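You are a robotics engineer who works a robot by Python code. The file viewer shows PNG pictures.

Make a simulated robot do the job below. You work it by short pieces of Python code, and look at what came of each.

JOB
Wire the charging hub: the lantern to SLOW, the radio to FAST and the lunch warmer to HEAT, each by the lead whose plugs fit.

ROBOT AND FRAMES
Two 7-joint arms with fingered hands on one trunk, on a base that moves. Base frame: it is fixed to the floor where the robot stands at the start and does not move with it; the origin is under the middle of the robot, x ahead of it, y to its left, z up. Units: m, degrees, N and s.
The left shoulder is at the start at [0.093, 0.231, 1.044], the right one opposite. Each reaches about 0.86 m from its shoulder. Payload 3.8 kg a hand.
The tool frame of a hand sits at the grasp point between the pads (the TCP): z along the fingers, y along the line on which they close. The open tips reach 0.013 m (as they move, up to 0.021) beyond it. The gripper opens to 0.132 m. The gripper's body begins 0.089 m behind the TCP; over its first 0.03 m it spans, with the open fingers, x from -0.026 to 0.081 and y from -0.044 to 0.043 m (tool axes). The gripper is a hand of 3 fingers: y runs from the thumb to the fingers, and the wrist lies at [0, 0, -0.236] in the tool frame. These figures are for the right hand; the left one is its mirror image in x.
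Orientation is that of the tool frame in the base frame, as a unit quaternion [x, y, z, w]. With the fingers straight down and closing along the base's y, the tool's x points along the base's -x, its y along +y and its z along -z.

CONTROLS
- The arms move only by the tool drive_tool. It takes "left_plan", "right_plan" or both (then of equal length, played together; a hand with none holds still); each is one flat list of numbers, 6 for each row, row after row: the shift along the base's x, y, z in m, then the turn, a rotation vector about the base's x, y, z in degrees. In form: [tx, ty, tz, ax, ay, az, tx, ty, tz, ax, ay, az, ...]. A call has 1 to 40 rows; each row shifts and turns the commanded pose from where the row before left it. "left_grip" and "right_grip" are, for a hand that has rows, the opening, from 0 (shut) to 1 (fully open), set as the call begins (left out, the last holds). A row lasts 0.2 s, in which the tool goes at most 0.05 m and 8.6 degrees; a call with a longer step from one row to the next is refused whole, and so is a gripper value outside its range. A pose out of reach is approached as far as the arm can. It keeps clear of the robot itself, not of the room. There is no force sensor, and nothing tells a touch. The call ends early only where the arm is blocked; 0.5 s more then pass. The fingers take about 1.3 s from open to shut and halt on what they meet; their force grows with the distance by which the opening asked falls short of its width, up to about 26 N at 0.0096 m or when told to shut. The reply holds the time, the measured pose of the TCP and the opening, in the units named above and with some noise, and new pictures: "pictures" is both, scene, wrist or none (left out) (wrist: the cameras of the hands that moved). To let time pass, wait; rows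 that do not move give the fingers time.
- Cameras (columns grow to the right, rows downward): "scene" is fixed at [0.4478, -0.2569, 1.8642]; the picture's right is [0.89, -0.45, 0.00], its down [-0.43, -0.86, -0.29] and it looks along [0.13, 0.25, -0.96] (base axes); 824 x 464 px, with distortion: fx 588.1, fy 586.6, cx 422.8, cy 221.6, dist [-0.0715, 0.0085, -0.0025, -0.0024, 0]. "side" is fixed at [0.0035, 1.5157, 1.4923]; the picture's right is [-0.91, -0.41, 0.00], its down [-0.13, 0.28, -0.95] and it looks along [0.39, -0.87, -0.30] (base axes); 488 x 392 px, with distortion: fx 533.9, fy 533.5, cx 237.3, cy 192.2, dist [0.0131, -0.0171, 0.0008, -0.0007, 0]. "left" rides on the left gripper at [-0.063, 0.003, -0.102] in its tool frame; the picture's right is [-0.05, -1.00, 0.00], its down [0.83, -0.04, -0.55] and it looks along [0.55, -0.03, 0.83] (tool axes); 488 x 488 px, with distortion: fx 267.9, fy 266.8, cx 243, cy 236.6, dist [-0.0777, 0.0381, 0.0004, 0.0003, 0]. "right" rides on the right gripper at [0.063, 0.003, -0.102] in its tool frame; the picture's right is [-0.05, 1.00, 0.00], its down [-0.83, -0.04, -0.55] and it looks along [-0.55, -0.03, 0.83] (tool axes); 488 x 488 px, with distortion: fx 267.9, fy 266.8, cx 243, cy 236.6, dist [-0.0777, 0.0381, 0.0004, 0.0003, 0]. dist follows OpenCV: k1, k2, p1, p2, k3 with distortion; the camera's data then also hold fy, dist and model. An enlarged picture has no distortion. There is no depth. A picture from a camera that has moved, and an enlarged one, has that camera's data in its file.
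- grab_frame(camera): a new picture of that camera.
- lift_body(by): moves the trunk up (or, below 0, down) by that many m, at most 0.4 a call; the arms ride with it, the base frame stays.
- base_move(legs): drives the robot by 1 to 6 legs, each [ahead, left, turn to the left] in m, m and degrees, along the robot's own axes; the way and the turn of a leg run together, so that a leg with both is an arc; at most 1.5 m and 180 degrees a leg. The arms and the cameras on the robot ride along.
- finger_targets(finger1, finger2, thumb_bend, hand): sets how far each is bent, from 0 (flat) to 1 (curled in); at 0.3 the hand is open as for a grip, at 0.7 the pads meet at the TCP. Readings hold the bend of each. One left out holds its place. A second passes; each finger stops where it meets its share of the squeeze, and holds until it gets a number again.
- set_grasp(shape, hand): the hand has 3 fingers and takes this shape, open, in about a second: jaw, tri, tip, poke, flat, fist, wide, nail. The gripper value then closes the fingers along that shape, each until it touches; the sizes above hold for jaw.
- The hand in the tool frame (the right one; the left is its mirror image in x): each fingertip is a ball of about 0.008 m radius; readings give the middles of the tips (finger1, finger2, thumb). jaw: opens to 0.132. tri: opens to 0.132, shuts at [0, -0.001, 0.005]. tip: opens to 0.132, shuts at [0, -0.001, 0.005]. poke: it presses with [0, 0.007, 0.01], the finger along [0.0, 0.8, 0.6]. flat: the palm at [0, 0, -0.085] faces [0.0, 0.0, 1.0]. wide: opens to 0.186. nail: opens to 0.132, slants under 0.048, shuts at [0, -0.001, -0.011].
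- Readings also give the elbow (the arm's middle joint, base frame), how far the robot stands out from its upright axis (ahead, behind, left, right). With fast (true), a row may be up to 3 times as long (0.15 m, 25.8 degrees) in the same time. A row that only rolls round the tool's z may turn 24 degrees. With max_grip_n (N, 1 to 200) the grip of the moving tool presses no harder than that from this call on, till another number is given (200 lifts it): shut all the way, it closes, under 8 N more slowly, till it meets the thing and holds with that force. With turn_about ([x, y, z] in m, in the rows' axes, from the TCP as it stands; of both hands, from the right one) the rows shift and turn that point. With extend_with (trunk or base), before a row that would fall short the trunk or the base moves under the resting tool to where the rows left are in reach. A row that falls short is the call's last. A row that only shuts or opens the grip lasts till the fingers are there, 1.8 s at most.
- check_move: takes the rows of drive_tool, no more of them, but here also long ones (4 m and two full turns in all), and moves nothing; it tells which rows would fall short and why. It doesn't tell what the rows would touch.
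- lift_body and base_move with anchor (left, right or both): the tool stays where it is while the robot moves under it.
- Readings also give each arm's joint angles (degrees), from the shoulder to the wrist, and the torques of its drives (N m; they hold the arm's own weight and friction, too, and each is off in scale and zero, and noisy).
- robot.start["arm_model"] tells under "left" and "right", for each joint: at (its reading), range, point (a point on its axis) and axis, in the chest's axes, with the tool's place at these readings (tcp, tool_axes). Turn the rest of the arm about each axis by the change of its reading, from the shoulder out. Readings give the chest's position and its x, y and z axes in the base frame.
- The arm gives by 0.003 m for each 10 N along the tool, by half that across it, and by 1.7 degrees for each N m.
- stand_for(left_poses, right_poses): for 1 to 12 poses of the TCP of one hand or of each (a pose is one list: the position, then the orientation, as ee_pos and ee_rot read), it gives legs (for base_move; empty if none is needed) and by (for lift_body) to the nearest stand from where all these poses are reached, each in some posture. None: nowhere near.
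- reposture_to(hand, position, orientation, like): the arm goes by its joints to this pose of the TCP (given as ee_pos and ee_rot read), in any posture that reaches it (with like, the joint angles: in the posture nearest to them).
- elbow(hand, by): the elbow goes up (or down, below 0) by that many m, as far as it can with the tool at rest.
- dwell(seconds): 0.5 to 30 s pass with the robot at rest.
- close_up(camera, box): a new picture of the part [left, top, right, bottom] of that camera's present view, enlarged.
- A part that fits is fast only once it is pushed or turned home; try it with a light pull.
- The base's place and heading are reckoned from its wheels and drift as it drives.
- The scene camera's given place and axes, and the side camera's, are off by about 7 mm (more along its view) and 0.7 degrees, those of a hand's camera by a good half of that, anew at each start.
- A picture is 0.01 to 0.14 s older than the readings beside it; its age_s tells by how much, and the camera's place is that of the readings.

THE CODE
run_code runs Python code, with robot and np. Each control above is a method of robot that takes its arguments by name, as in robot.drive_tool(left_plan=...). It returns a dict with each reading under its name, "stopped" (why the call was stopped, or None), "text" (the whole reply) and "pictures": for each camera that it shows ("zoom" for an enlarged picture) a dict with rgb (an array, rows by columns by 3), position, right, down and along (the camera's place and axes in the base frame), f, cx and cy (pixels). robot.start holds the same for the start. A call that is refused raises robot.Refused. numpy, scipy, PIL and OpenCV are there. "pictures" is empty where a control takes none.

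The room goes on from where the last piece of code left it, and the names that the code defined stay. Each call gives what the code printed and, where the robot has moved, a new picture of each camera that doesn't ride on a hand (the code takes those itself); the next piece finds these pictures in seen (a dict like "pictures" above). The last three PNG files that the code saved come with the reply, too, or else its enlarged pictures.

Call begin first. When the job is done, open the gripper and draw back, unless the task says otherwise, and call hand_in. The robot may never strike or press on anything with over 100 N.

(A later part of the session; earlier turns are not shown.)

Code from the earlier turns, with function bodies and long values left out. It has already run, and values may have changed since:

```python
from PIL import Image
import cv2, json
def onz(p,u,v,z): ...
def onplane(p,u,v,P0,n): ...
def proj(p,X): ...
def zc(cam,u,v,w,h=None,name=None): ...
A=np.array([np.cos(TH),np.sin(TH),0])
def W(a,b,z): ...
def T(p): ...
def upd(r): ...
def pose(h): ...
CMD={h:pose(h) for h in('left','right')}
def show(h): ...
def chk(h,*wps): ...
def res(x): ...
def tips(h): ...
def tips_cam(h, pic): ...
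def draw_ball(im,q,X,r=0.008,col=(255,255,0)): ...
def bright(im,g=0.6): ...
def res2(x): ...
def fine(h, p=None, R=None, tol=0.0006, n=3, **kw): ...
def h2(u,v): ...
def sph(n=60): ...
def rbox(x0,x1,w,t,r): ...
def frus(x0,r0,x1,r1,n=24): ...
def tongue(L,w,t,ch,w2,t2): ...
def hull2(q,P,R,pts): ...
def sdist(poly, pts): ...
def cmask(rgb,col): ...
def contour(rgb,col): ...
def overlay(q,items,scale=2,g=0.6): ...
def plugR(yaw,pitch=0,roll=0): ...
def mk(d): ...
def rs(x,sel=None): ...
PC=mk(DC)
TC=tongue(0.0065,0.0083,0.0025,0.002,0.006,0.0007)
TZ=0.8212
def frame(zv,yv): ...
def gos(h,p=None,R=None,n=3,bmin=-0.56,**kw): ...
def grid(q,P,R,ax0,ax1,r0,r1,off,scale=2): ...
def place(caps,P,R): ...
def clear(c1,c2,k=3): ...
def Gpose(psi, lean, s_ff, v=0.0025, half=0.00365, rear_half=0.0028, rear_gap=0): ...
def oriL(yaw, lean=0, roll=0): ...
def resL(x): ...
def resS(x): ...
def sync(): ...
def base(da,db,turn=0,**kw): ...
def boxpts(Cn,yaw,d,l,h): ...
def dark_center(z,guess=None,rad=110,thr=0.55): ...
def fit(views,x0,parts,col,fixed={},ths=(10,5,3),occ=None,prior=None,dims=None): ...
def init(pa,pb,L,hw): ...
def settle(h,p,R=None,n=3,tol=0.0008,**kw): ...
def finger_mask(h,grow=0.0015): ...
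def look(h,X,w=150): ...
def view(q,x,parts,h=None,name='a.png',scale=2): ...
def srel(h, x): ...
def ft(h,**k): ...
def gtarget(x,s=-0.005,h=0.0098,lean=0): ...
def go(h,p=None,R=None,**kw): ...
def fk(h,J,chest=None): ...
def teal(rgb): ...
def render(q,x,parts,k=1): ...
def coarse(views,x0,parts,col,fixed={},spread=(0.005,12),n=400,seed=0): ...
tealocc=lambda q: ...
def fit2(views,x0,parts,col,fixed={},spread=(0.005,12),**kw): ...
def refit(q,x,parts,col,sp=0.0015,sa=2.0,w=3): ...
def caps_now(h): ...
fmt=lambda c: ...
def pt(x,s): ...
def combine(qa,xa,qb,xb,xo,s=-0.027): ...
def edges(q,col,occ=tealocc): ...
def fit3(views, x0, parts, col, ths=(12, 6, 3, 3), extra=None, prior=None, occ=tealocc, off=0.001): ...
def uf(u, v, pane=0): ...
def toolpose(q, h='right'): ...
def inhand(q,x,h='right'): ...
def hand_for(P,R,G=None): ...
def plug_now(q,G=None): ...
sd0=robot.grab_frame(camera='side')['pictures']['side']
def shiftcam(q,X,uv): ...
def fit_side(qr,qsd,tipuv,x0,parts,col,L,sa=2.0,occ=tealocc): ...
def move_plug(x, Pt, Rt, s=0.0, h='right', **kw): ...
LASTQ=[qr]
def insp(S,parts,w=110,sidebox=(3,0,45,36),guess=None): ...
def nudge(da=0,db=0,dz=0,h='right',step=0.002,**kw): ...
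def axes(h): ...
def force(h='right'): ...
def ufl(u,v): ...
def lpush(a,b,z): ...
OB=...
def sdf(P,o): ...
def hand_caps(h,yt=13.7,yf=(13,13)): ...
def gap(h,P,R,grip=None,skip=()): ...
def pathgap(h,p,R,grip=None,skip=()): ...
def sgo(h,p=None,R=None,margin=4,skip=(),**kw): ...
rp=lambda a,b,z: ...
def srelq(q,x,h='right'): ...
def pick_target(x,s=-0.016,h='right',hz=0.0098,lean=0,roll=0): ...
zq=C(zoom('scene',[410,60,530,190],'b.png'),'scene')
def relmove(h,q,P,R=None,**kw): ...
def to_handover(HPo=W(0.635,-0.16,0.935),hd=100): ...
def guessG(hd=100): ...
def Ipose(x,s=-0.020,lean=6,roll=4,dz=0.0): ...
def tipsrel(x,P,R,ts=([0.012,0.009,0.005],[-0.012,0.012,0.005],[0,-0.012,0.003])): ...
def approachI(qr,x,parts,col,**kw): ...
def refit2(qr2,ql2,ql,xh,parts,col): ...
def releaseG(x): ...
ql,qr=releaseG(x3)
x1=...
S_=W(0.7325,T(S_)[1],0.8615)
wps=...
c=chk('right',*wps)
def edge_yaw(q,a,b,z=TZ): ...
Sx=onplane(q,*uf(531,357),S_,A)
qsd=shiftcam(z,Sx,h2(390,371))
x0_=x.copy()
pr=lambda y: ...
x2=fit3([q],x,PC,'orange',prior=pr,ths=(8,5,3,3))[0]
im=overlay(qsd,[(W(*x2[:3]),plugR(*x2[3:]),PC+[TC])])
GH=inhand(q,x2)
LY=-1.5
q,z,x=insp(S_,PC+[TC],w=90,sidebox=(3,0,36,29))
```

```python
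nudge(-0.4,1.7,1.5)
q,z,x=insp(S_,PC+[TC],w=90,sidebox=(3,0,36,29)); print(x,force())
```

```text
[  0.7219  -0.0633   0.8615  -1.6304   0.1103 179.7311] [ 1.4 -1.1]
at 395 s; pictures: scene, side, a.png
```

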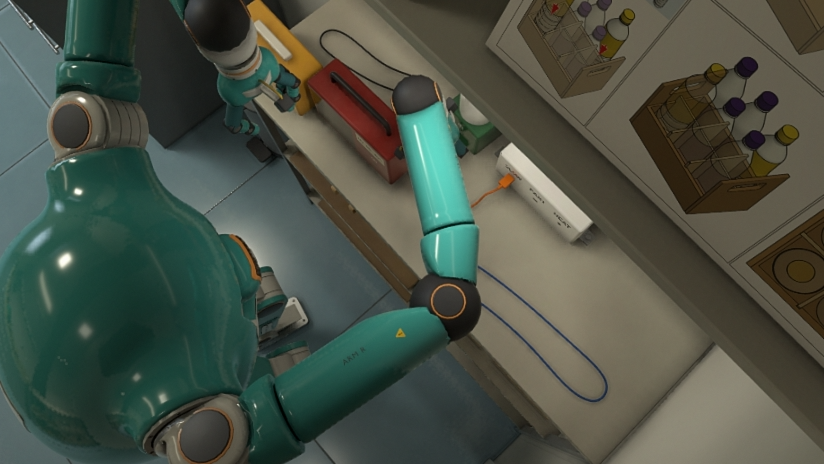

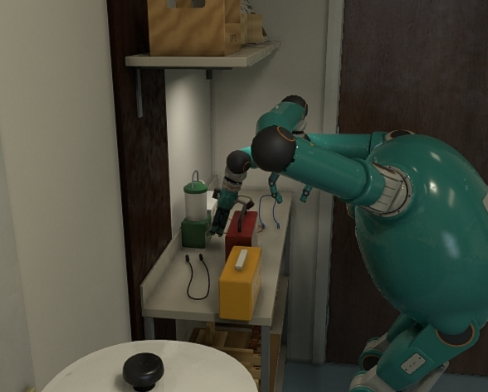

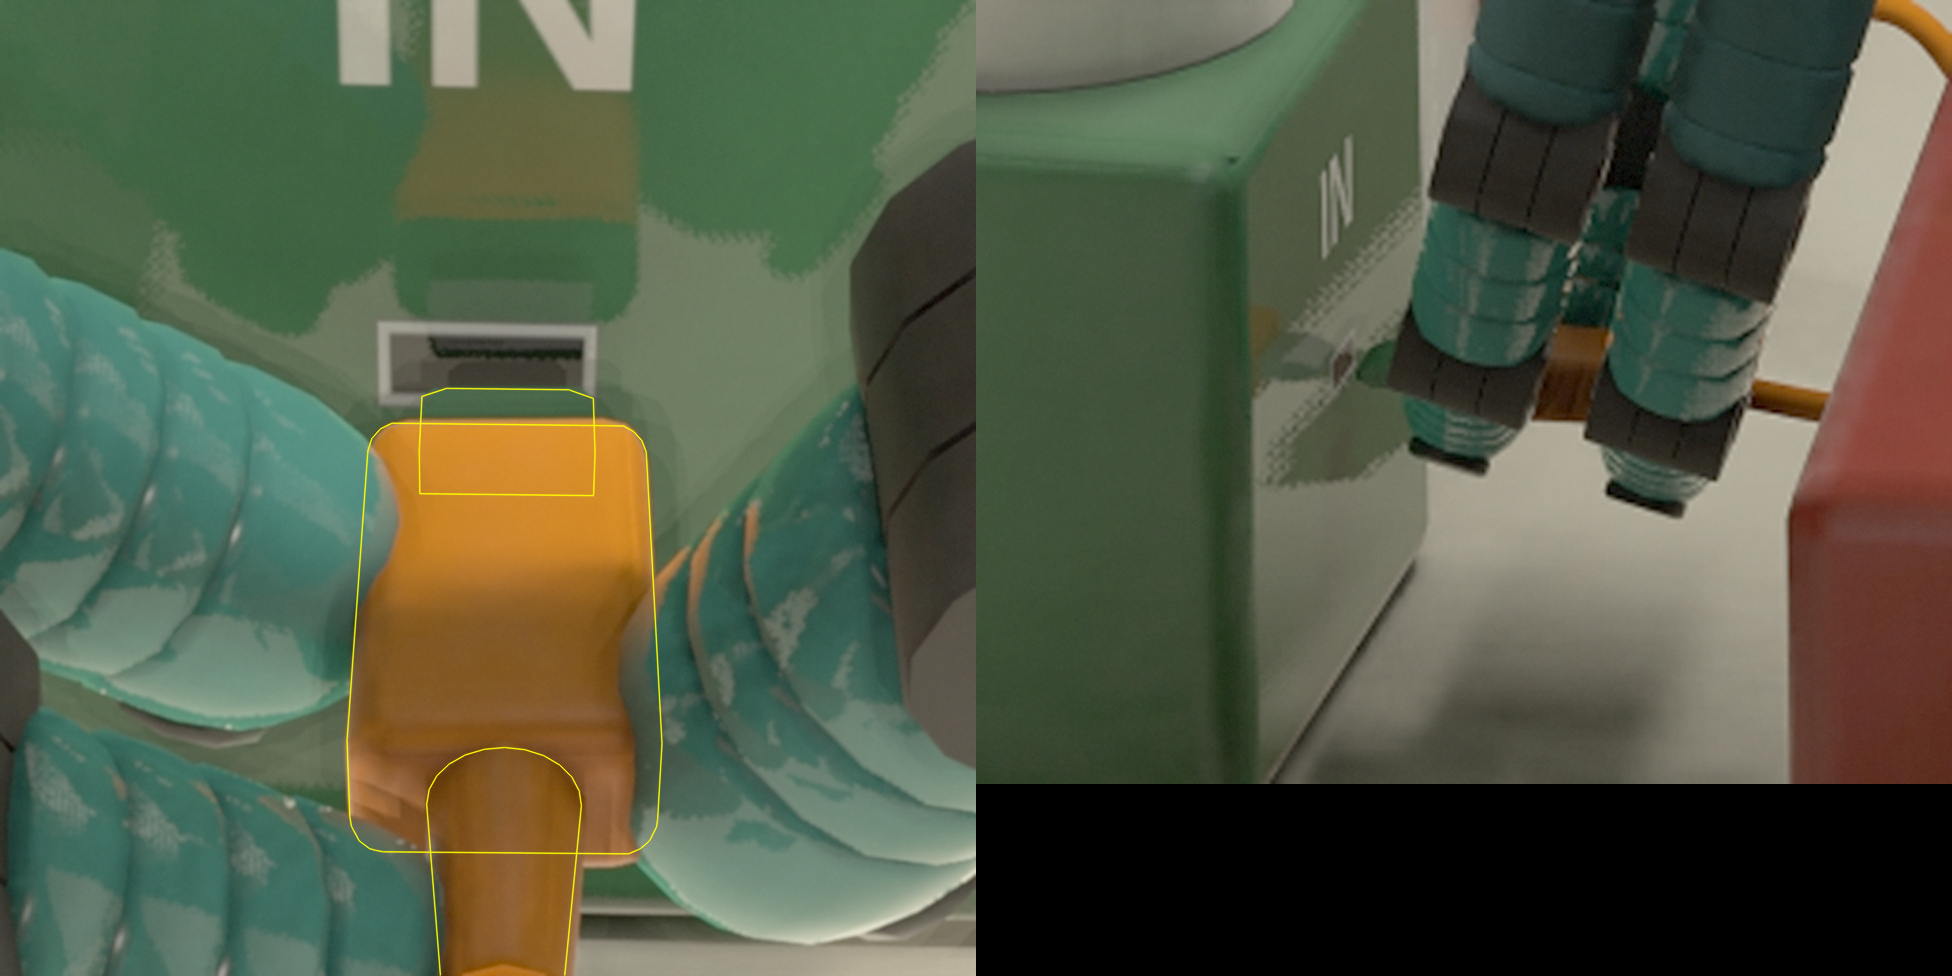

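```python
nudge(0.3,1.1,0.8)
q,z,x=insp(S_,PC+[TC],w=90,sidebox=(3,0,36,29)); print(x,force()); im1=np.array(Image.open('a.png'))
nudge(2.5,0,0)
q,z,x=insp(S_,PC+[TC],w=90,sidebox=(3,0,36,29)); print(x,force()); im2=np.array(Image.open('a.png'))
Image.fromarray(np.vstack([im1[150:600],im2[150:600]])).save('a.png')
```

```text
[  0.7256  -0.062    0.8626  -1.5855   0.0696 179.8236] [ 1.4 -0.8]
[  0.7257  -0.0608   0.8635  -1.5627   0.1169 179.7219] [ 2.7 -1. ]
at 398 s; pictures: scene, side, a.png
```

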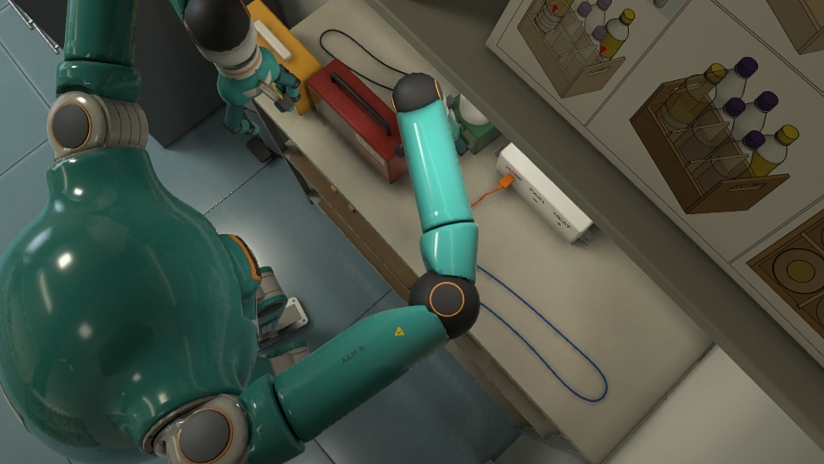

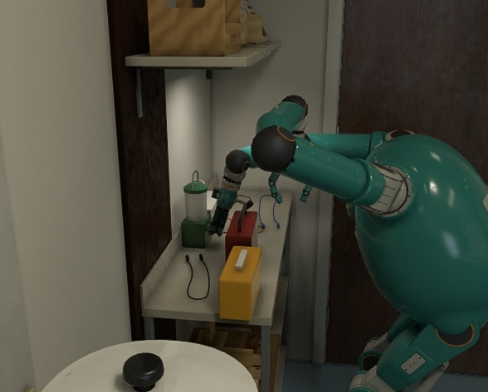

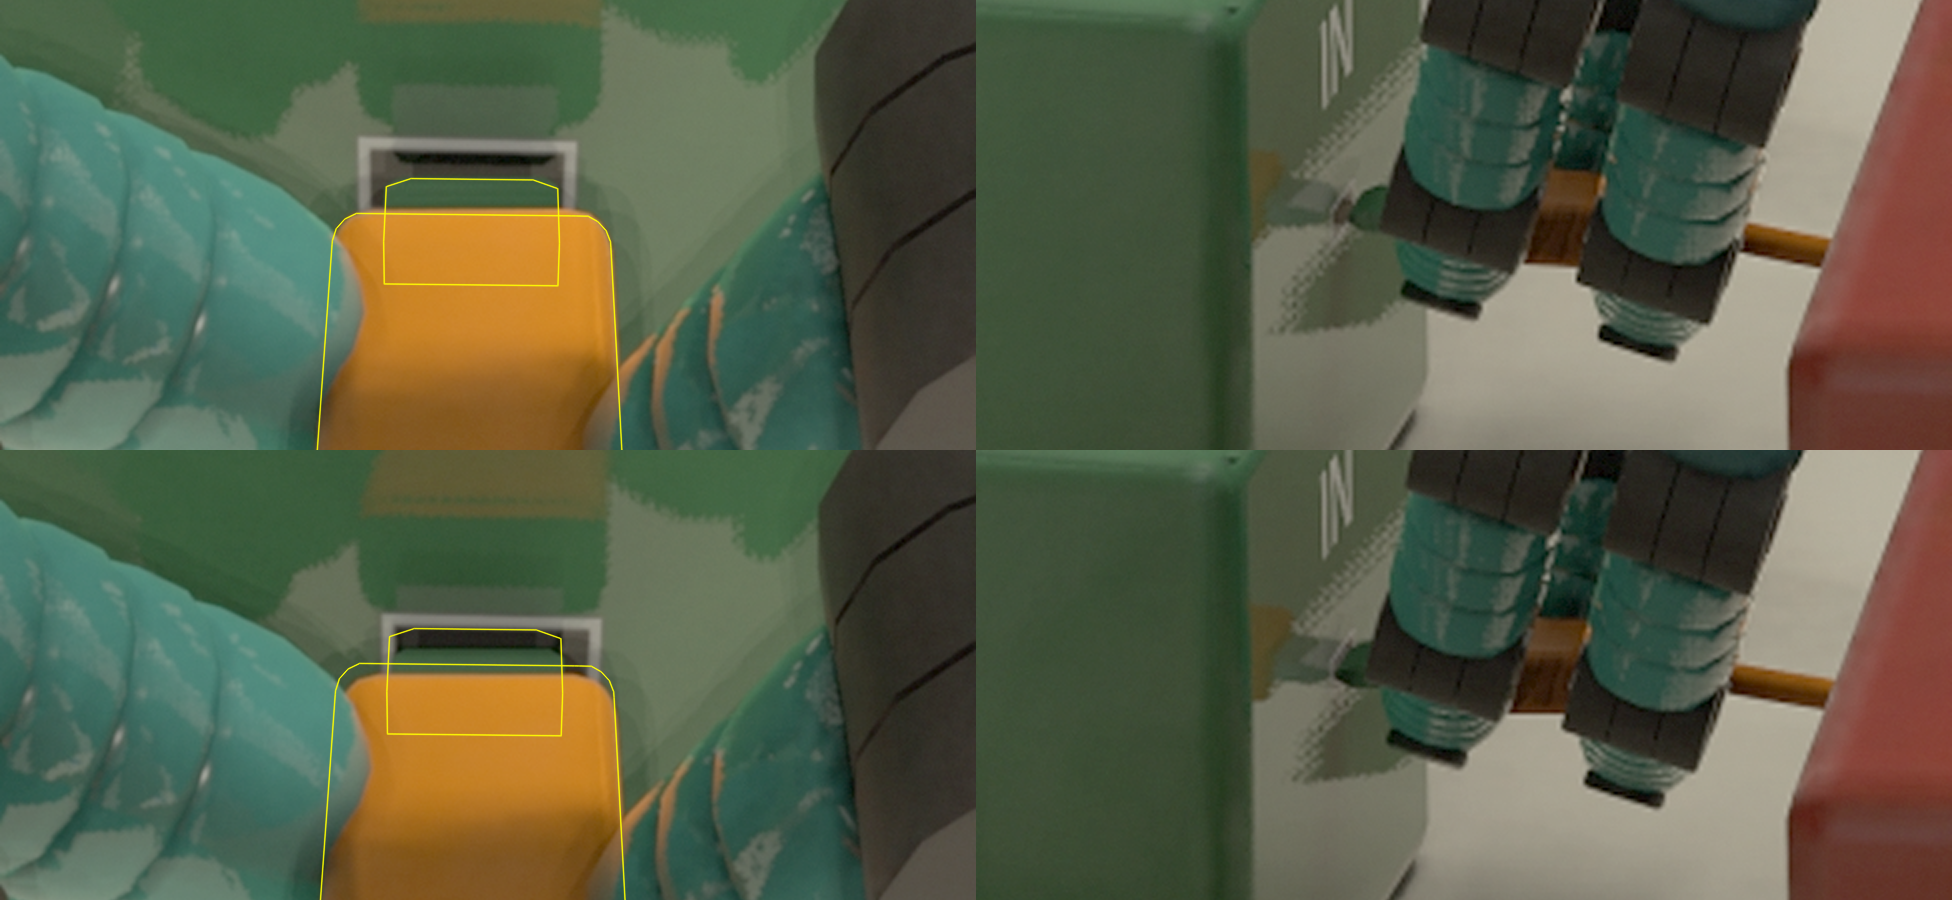

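```python
import inspect
print(S_,LY,GH)
print(T(pose('right')[0]),CMD)
```

```text
[0.7234 0.1305 0.8615] -1.5 (array([-0.0193, -0.0015,  0.0104]), array([[-0.9572,  0.0547,  0.2842],
       [-0.0452, -0.9982,  0.04  ],
       [ 0.2859,  0.0254,  0.9579]]))
[ 0.7048 -0.0613  0.8675] {'left': (array([0.4281, 0.2182, 1.04  ]), array([[-0.342 ,  0.9397,  0.    ],
       [ 0.9397,  0.342 ,  0.    ],
       [ 0.    ,  0.    , -1.    ]])), 'right': (array([0.6973, 0.1246, 0.8673]), array([[-0.9186, -0.2702,  0.2883],
       [-0.2692,  0.9621,  0.044 ],
       [-0.2893, -0.0372, -0.9565]]))}
at 398 s; pictures: none, as the robot has not moved
```

```python
nudge(da=-1.5); nudge(db=-0.7)
print(force())
q,z,x=insp(S_,PC+[TC],w=90,sidebox=(3,0,36,29)); print(x.round(4))
```

```text
[ 1.3 -0.9]
[  0.7242  -0.0616   0.8627  -1.5675   0.0377 179.7474]
at 399 s; pictures: scene, side, a.png
```

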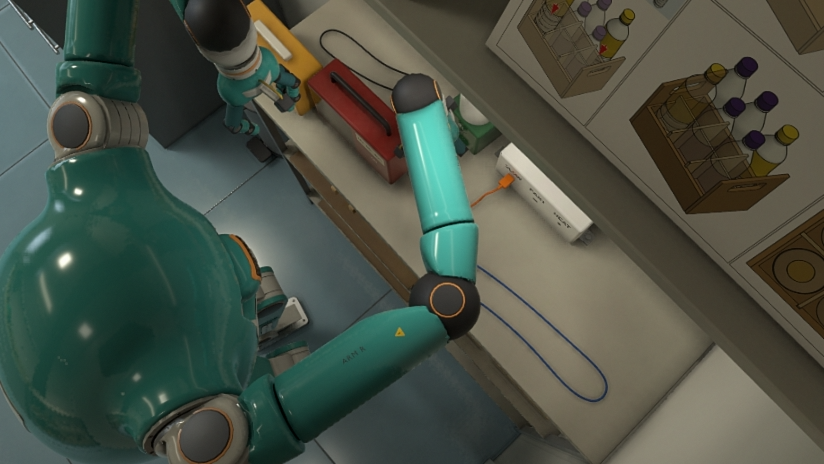

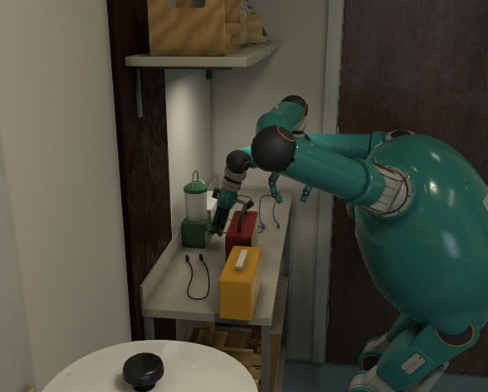

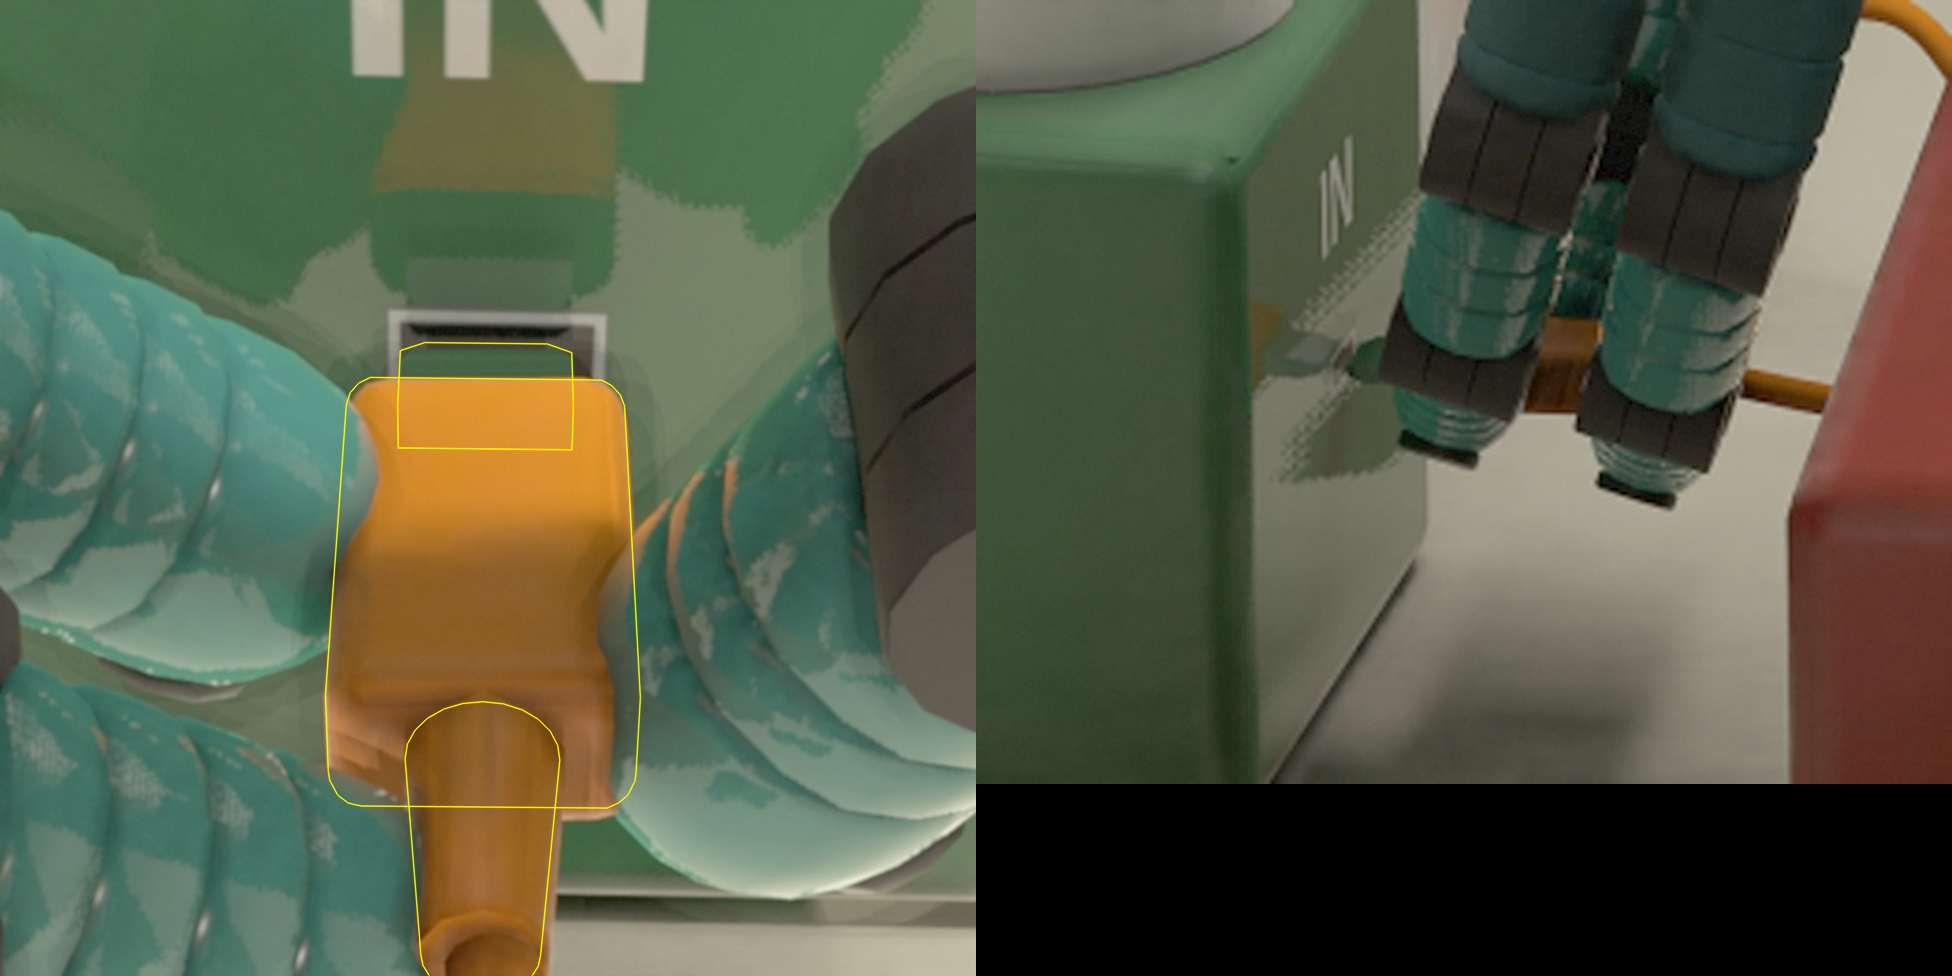

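```python
nudge(db=-0.6); nudge(da=1.5)
print(force())
q,z,x=insp(S_,PC+[TC],w=90,sidebox=(3,0,36,29)); print(x.round(4))
```

```text
[ 3.  -0.9]
[  0.7271  -0.0637   0.8634  -1.5824  -0.0031 179.819 ]
at 400 s; pictures: scene, side, a.png
```

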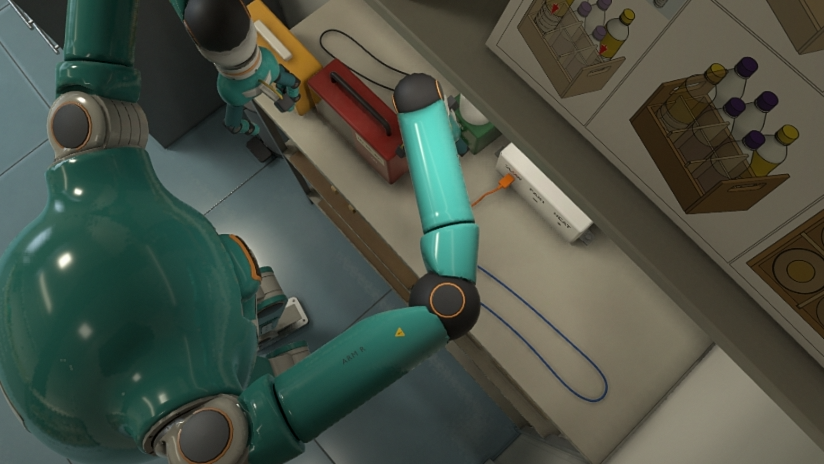

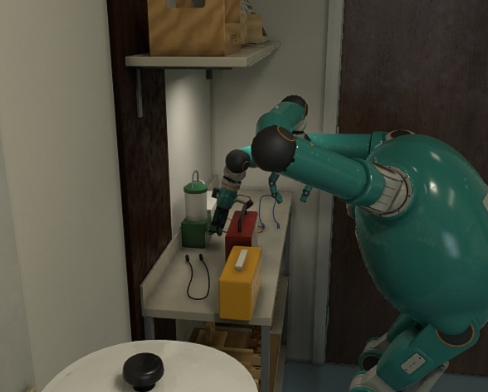

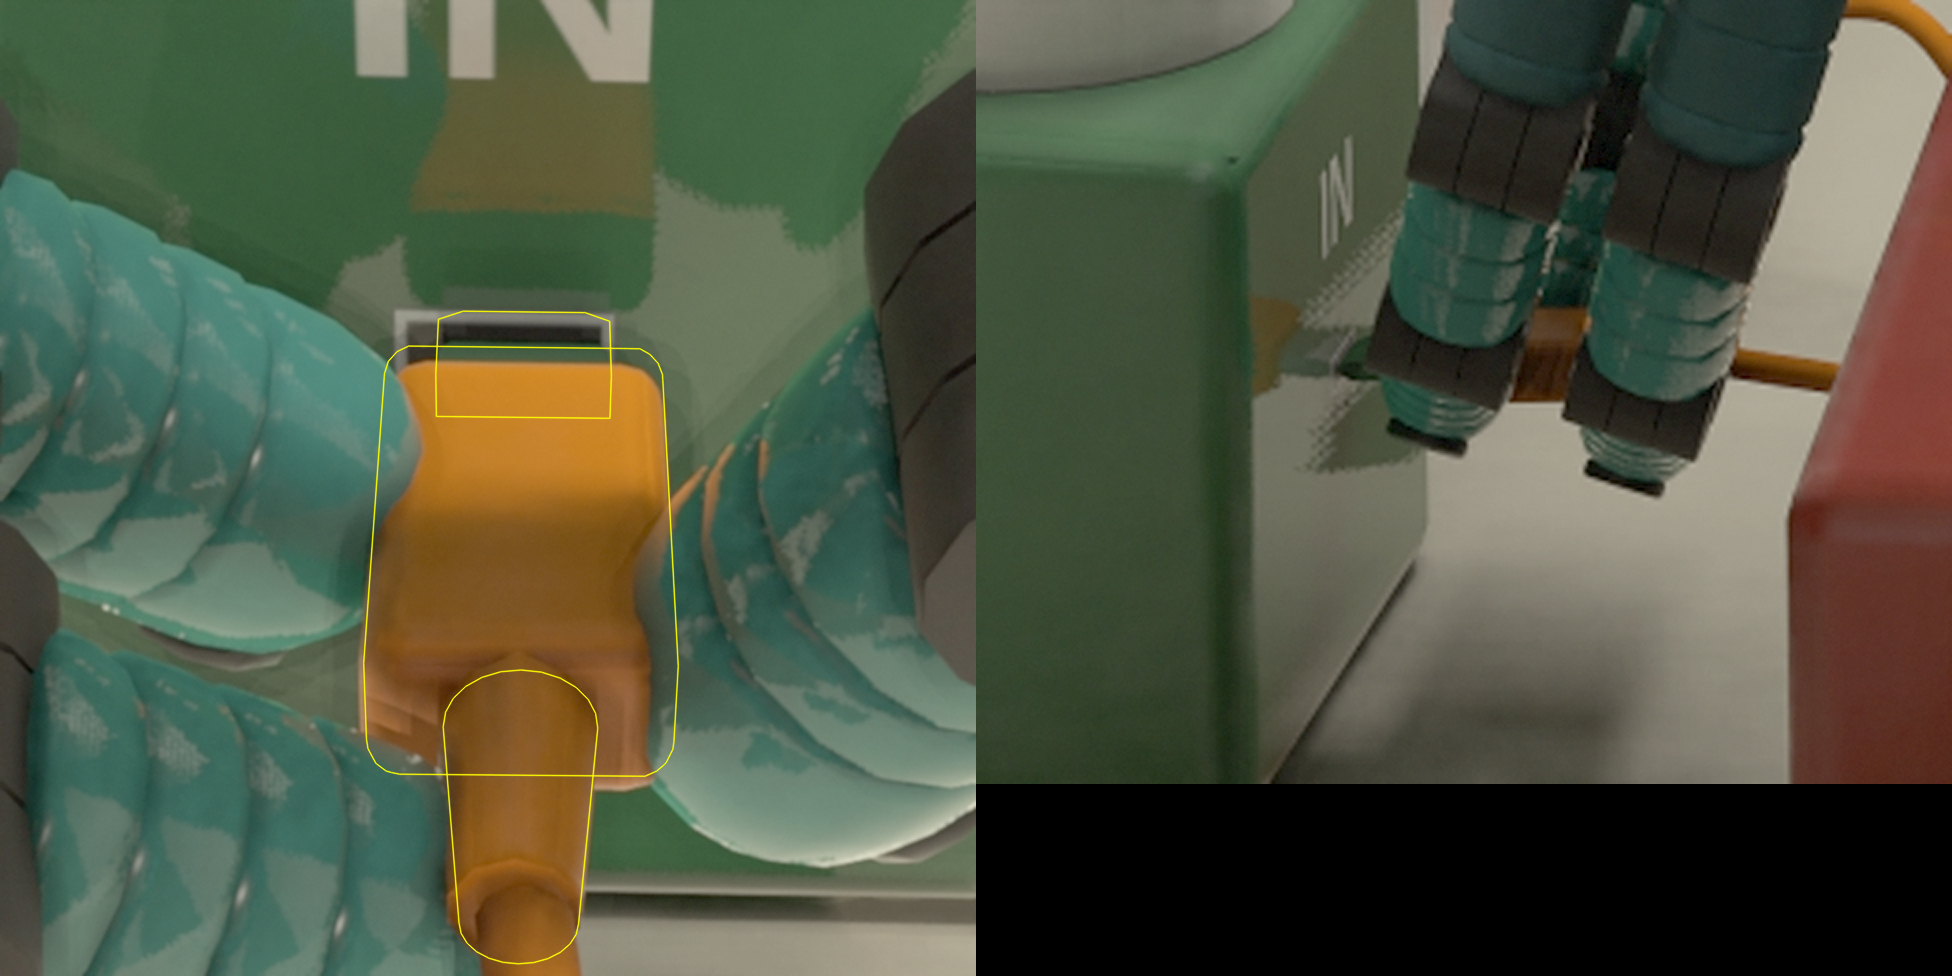

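```python
def insp2(S,w=45,sb=(0,0,16,13),off=0.004):
    q=look('right',S-A*off,w); LASTQ[0]=q
    u,v=proj(sd0,S); z=zc('side',u+sb[0],v+sb[1],sb[2],sb[3])
    im=cv2.resize(bright(q['rgb'])[::-1,::-1].copy(),None,fx=2,fy=2,interpolation=cv2.INTER_CUBIC)
    zz=cv2.resize(bright(z['rgb']),None,fx=2,fy=2,interpolation=cv2.INTER_CUBIC)[:784]
    Image.fromarray(np.hstack([im,np.vstack([zz,np.zeros((976-zz.shape[0],zz.shape[1],3),'uint8')])])).save('a.png')
    return q,z
q,z=insp2(S_); print(force())
```

```text
[ 3.6 -0.8]
at 400 s; pictures: a.png
```

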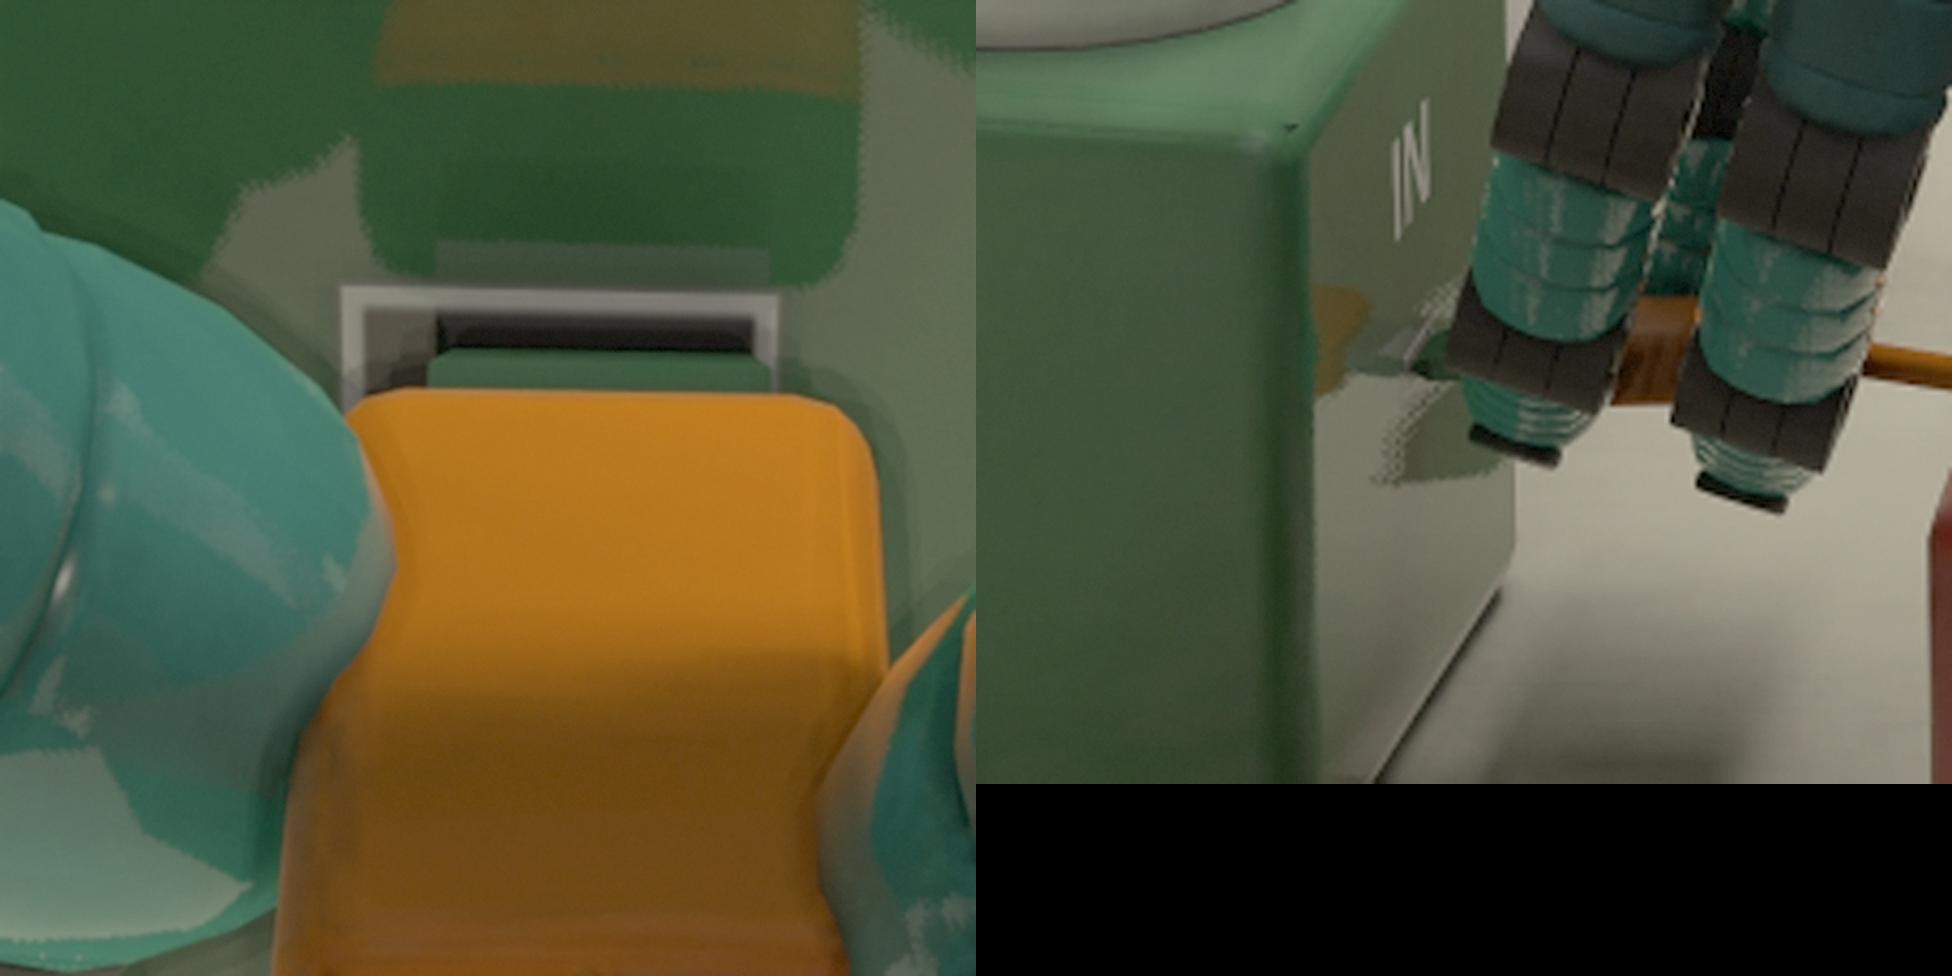

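```python
nudge(da=-3); nudge(db=0.75); nudge(da=2.2)
upd(robot.dwell(seconds=0.5)); print(force())
q,z=insp2(S_)
```

```text
[ 1.8 -1.2]
at 403 s; pictures: scene, side, a.png
```

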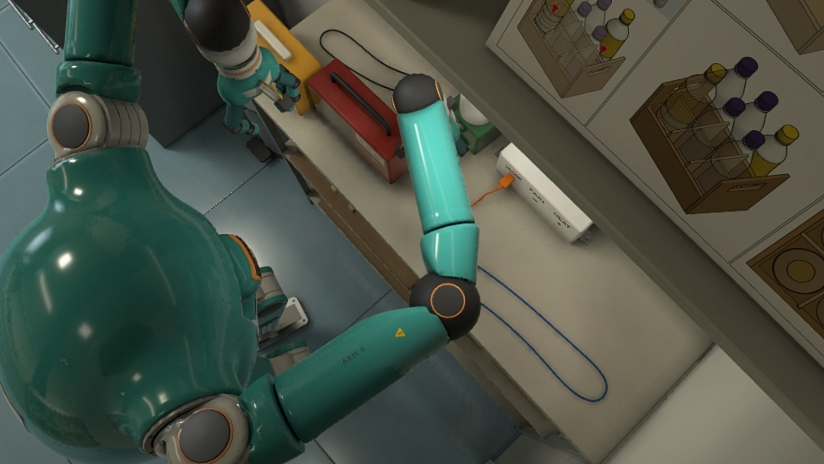

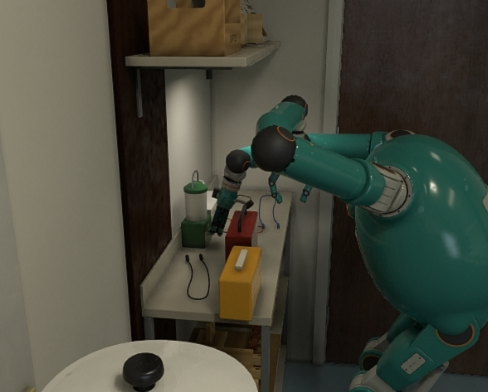

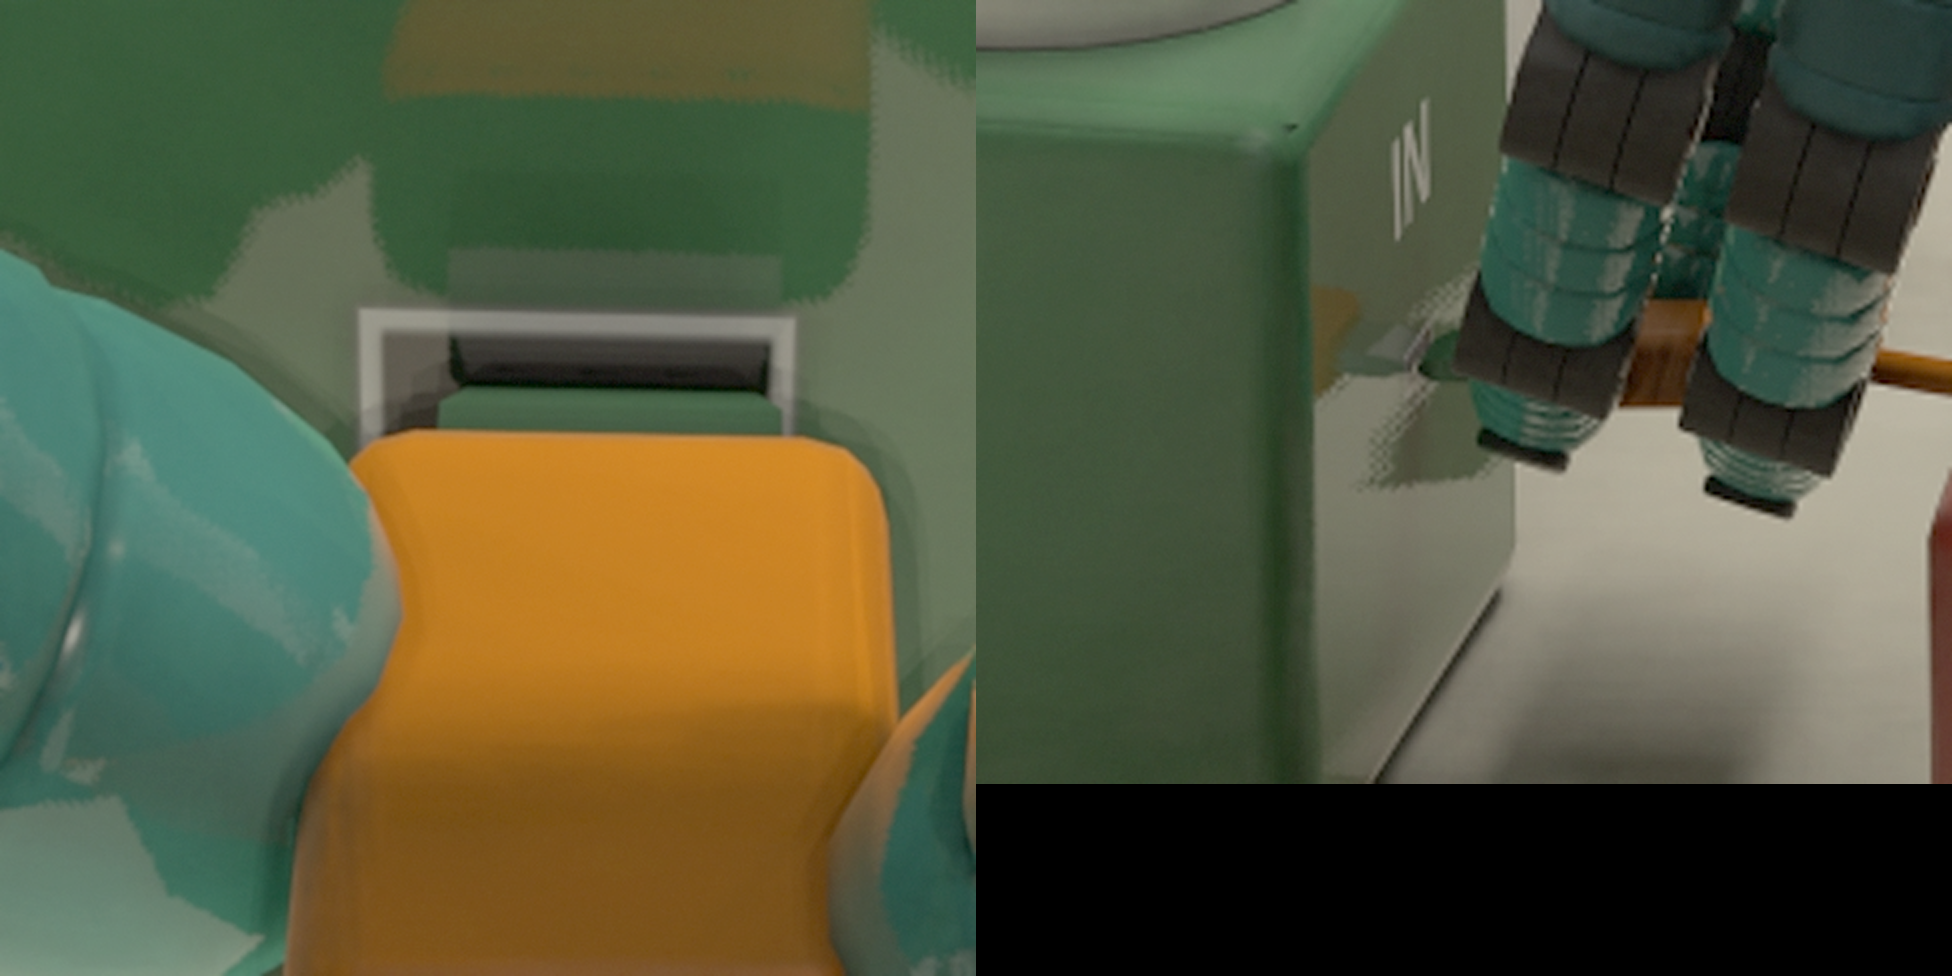

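```python
nudge(db=0.8,dz=0.1)
upd(robot.dwell(seconds=0.5)); print(force())
q,z=insp2(S_)
```

```text
[ 2.7 -0.2]
at 404 s; pictures: scene, side, a.png
```

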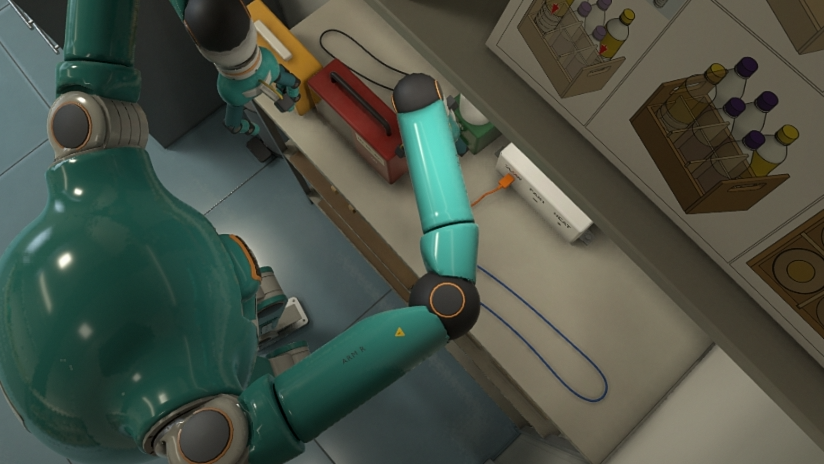

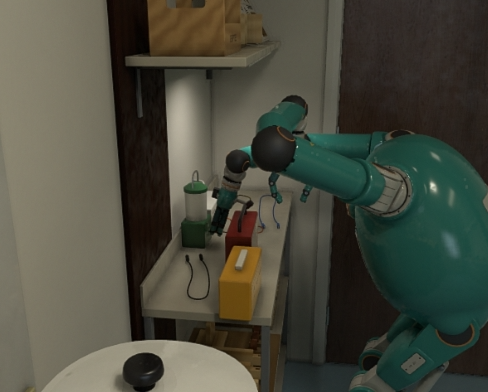

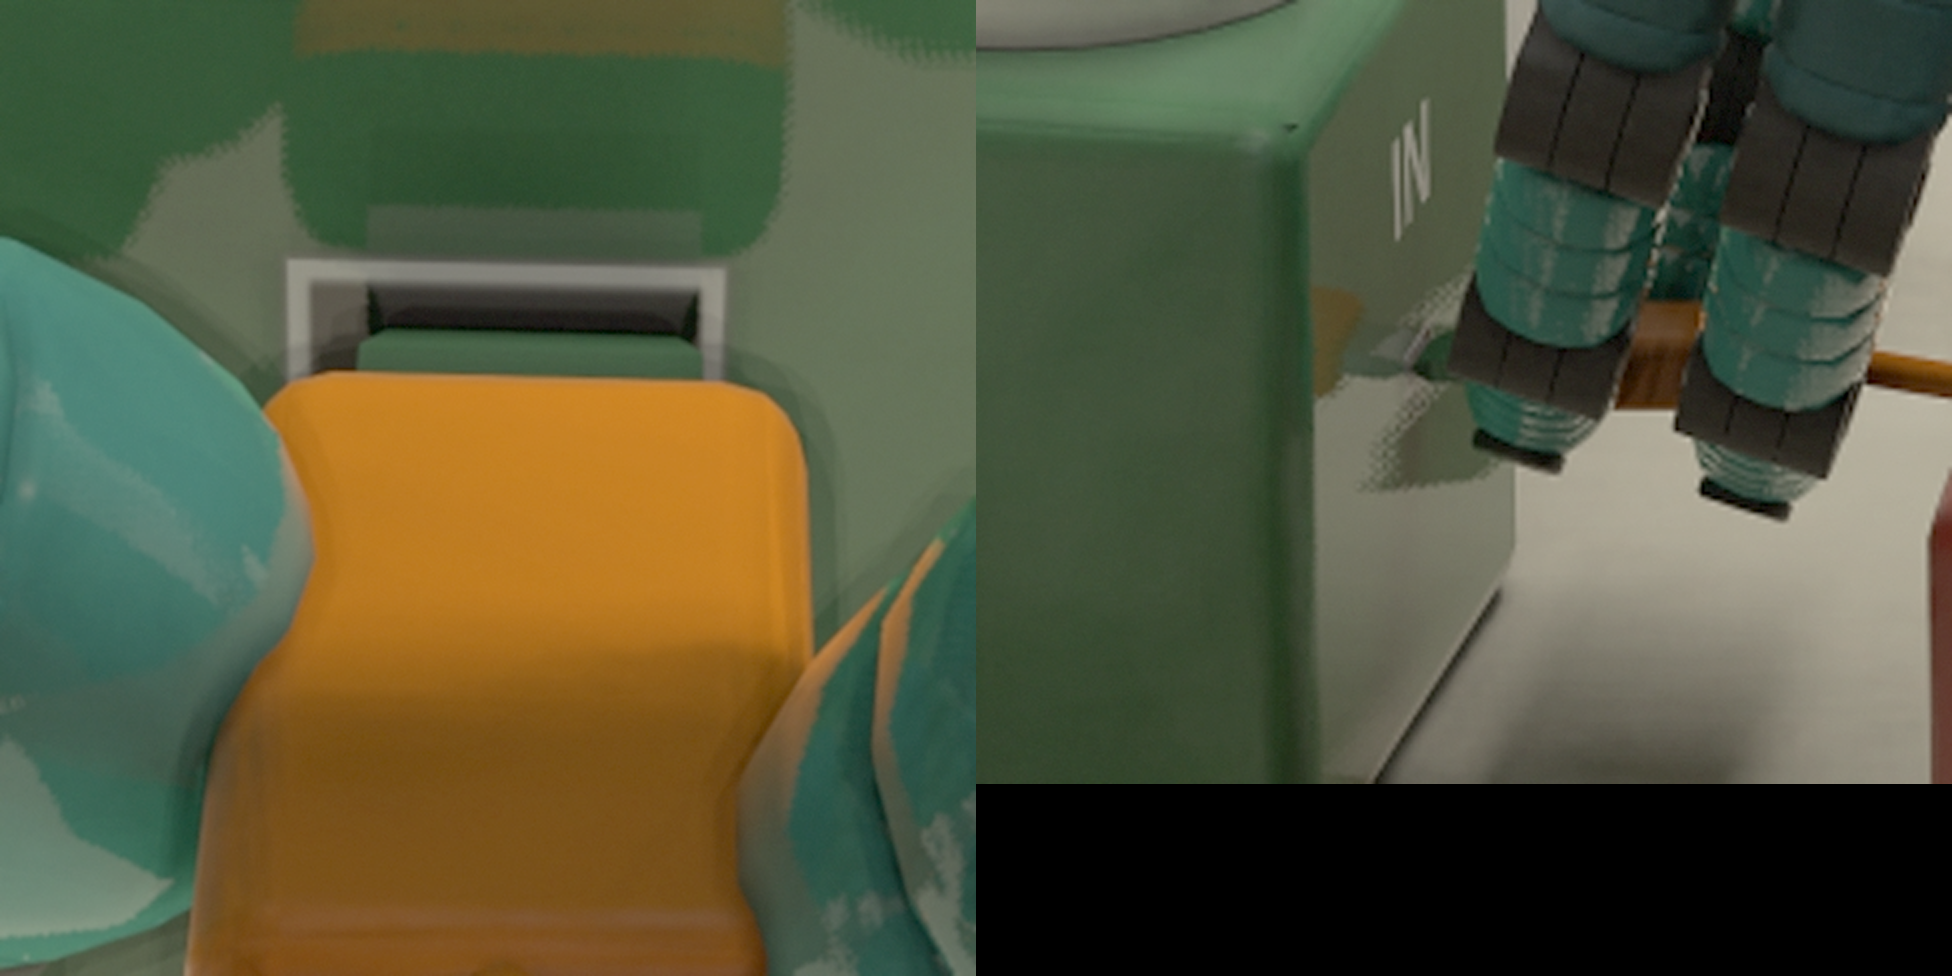

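```python
nudge(da=-1.0,db=0.6,dz=0.3); upd(robot.dwell(seconds=0.5)); 
q,z=insp2(S_); import shutil; shutil.copy('a.png','b.png')
nudge(da=3.0,step=0.001)
upd(robot.dwell(seconds=0.5)); print(force())
q,z=insp2(S_)
```

```text
[ 3.8 -0.8]
at 406 s; pictures: scene, side, b.png, a.png
```

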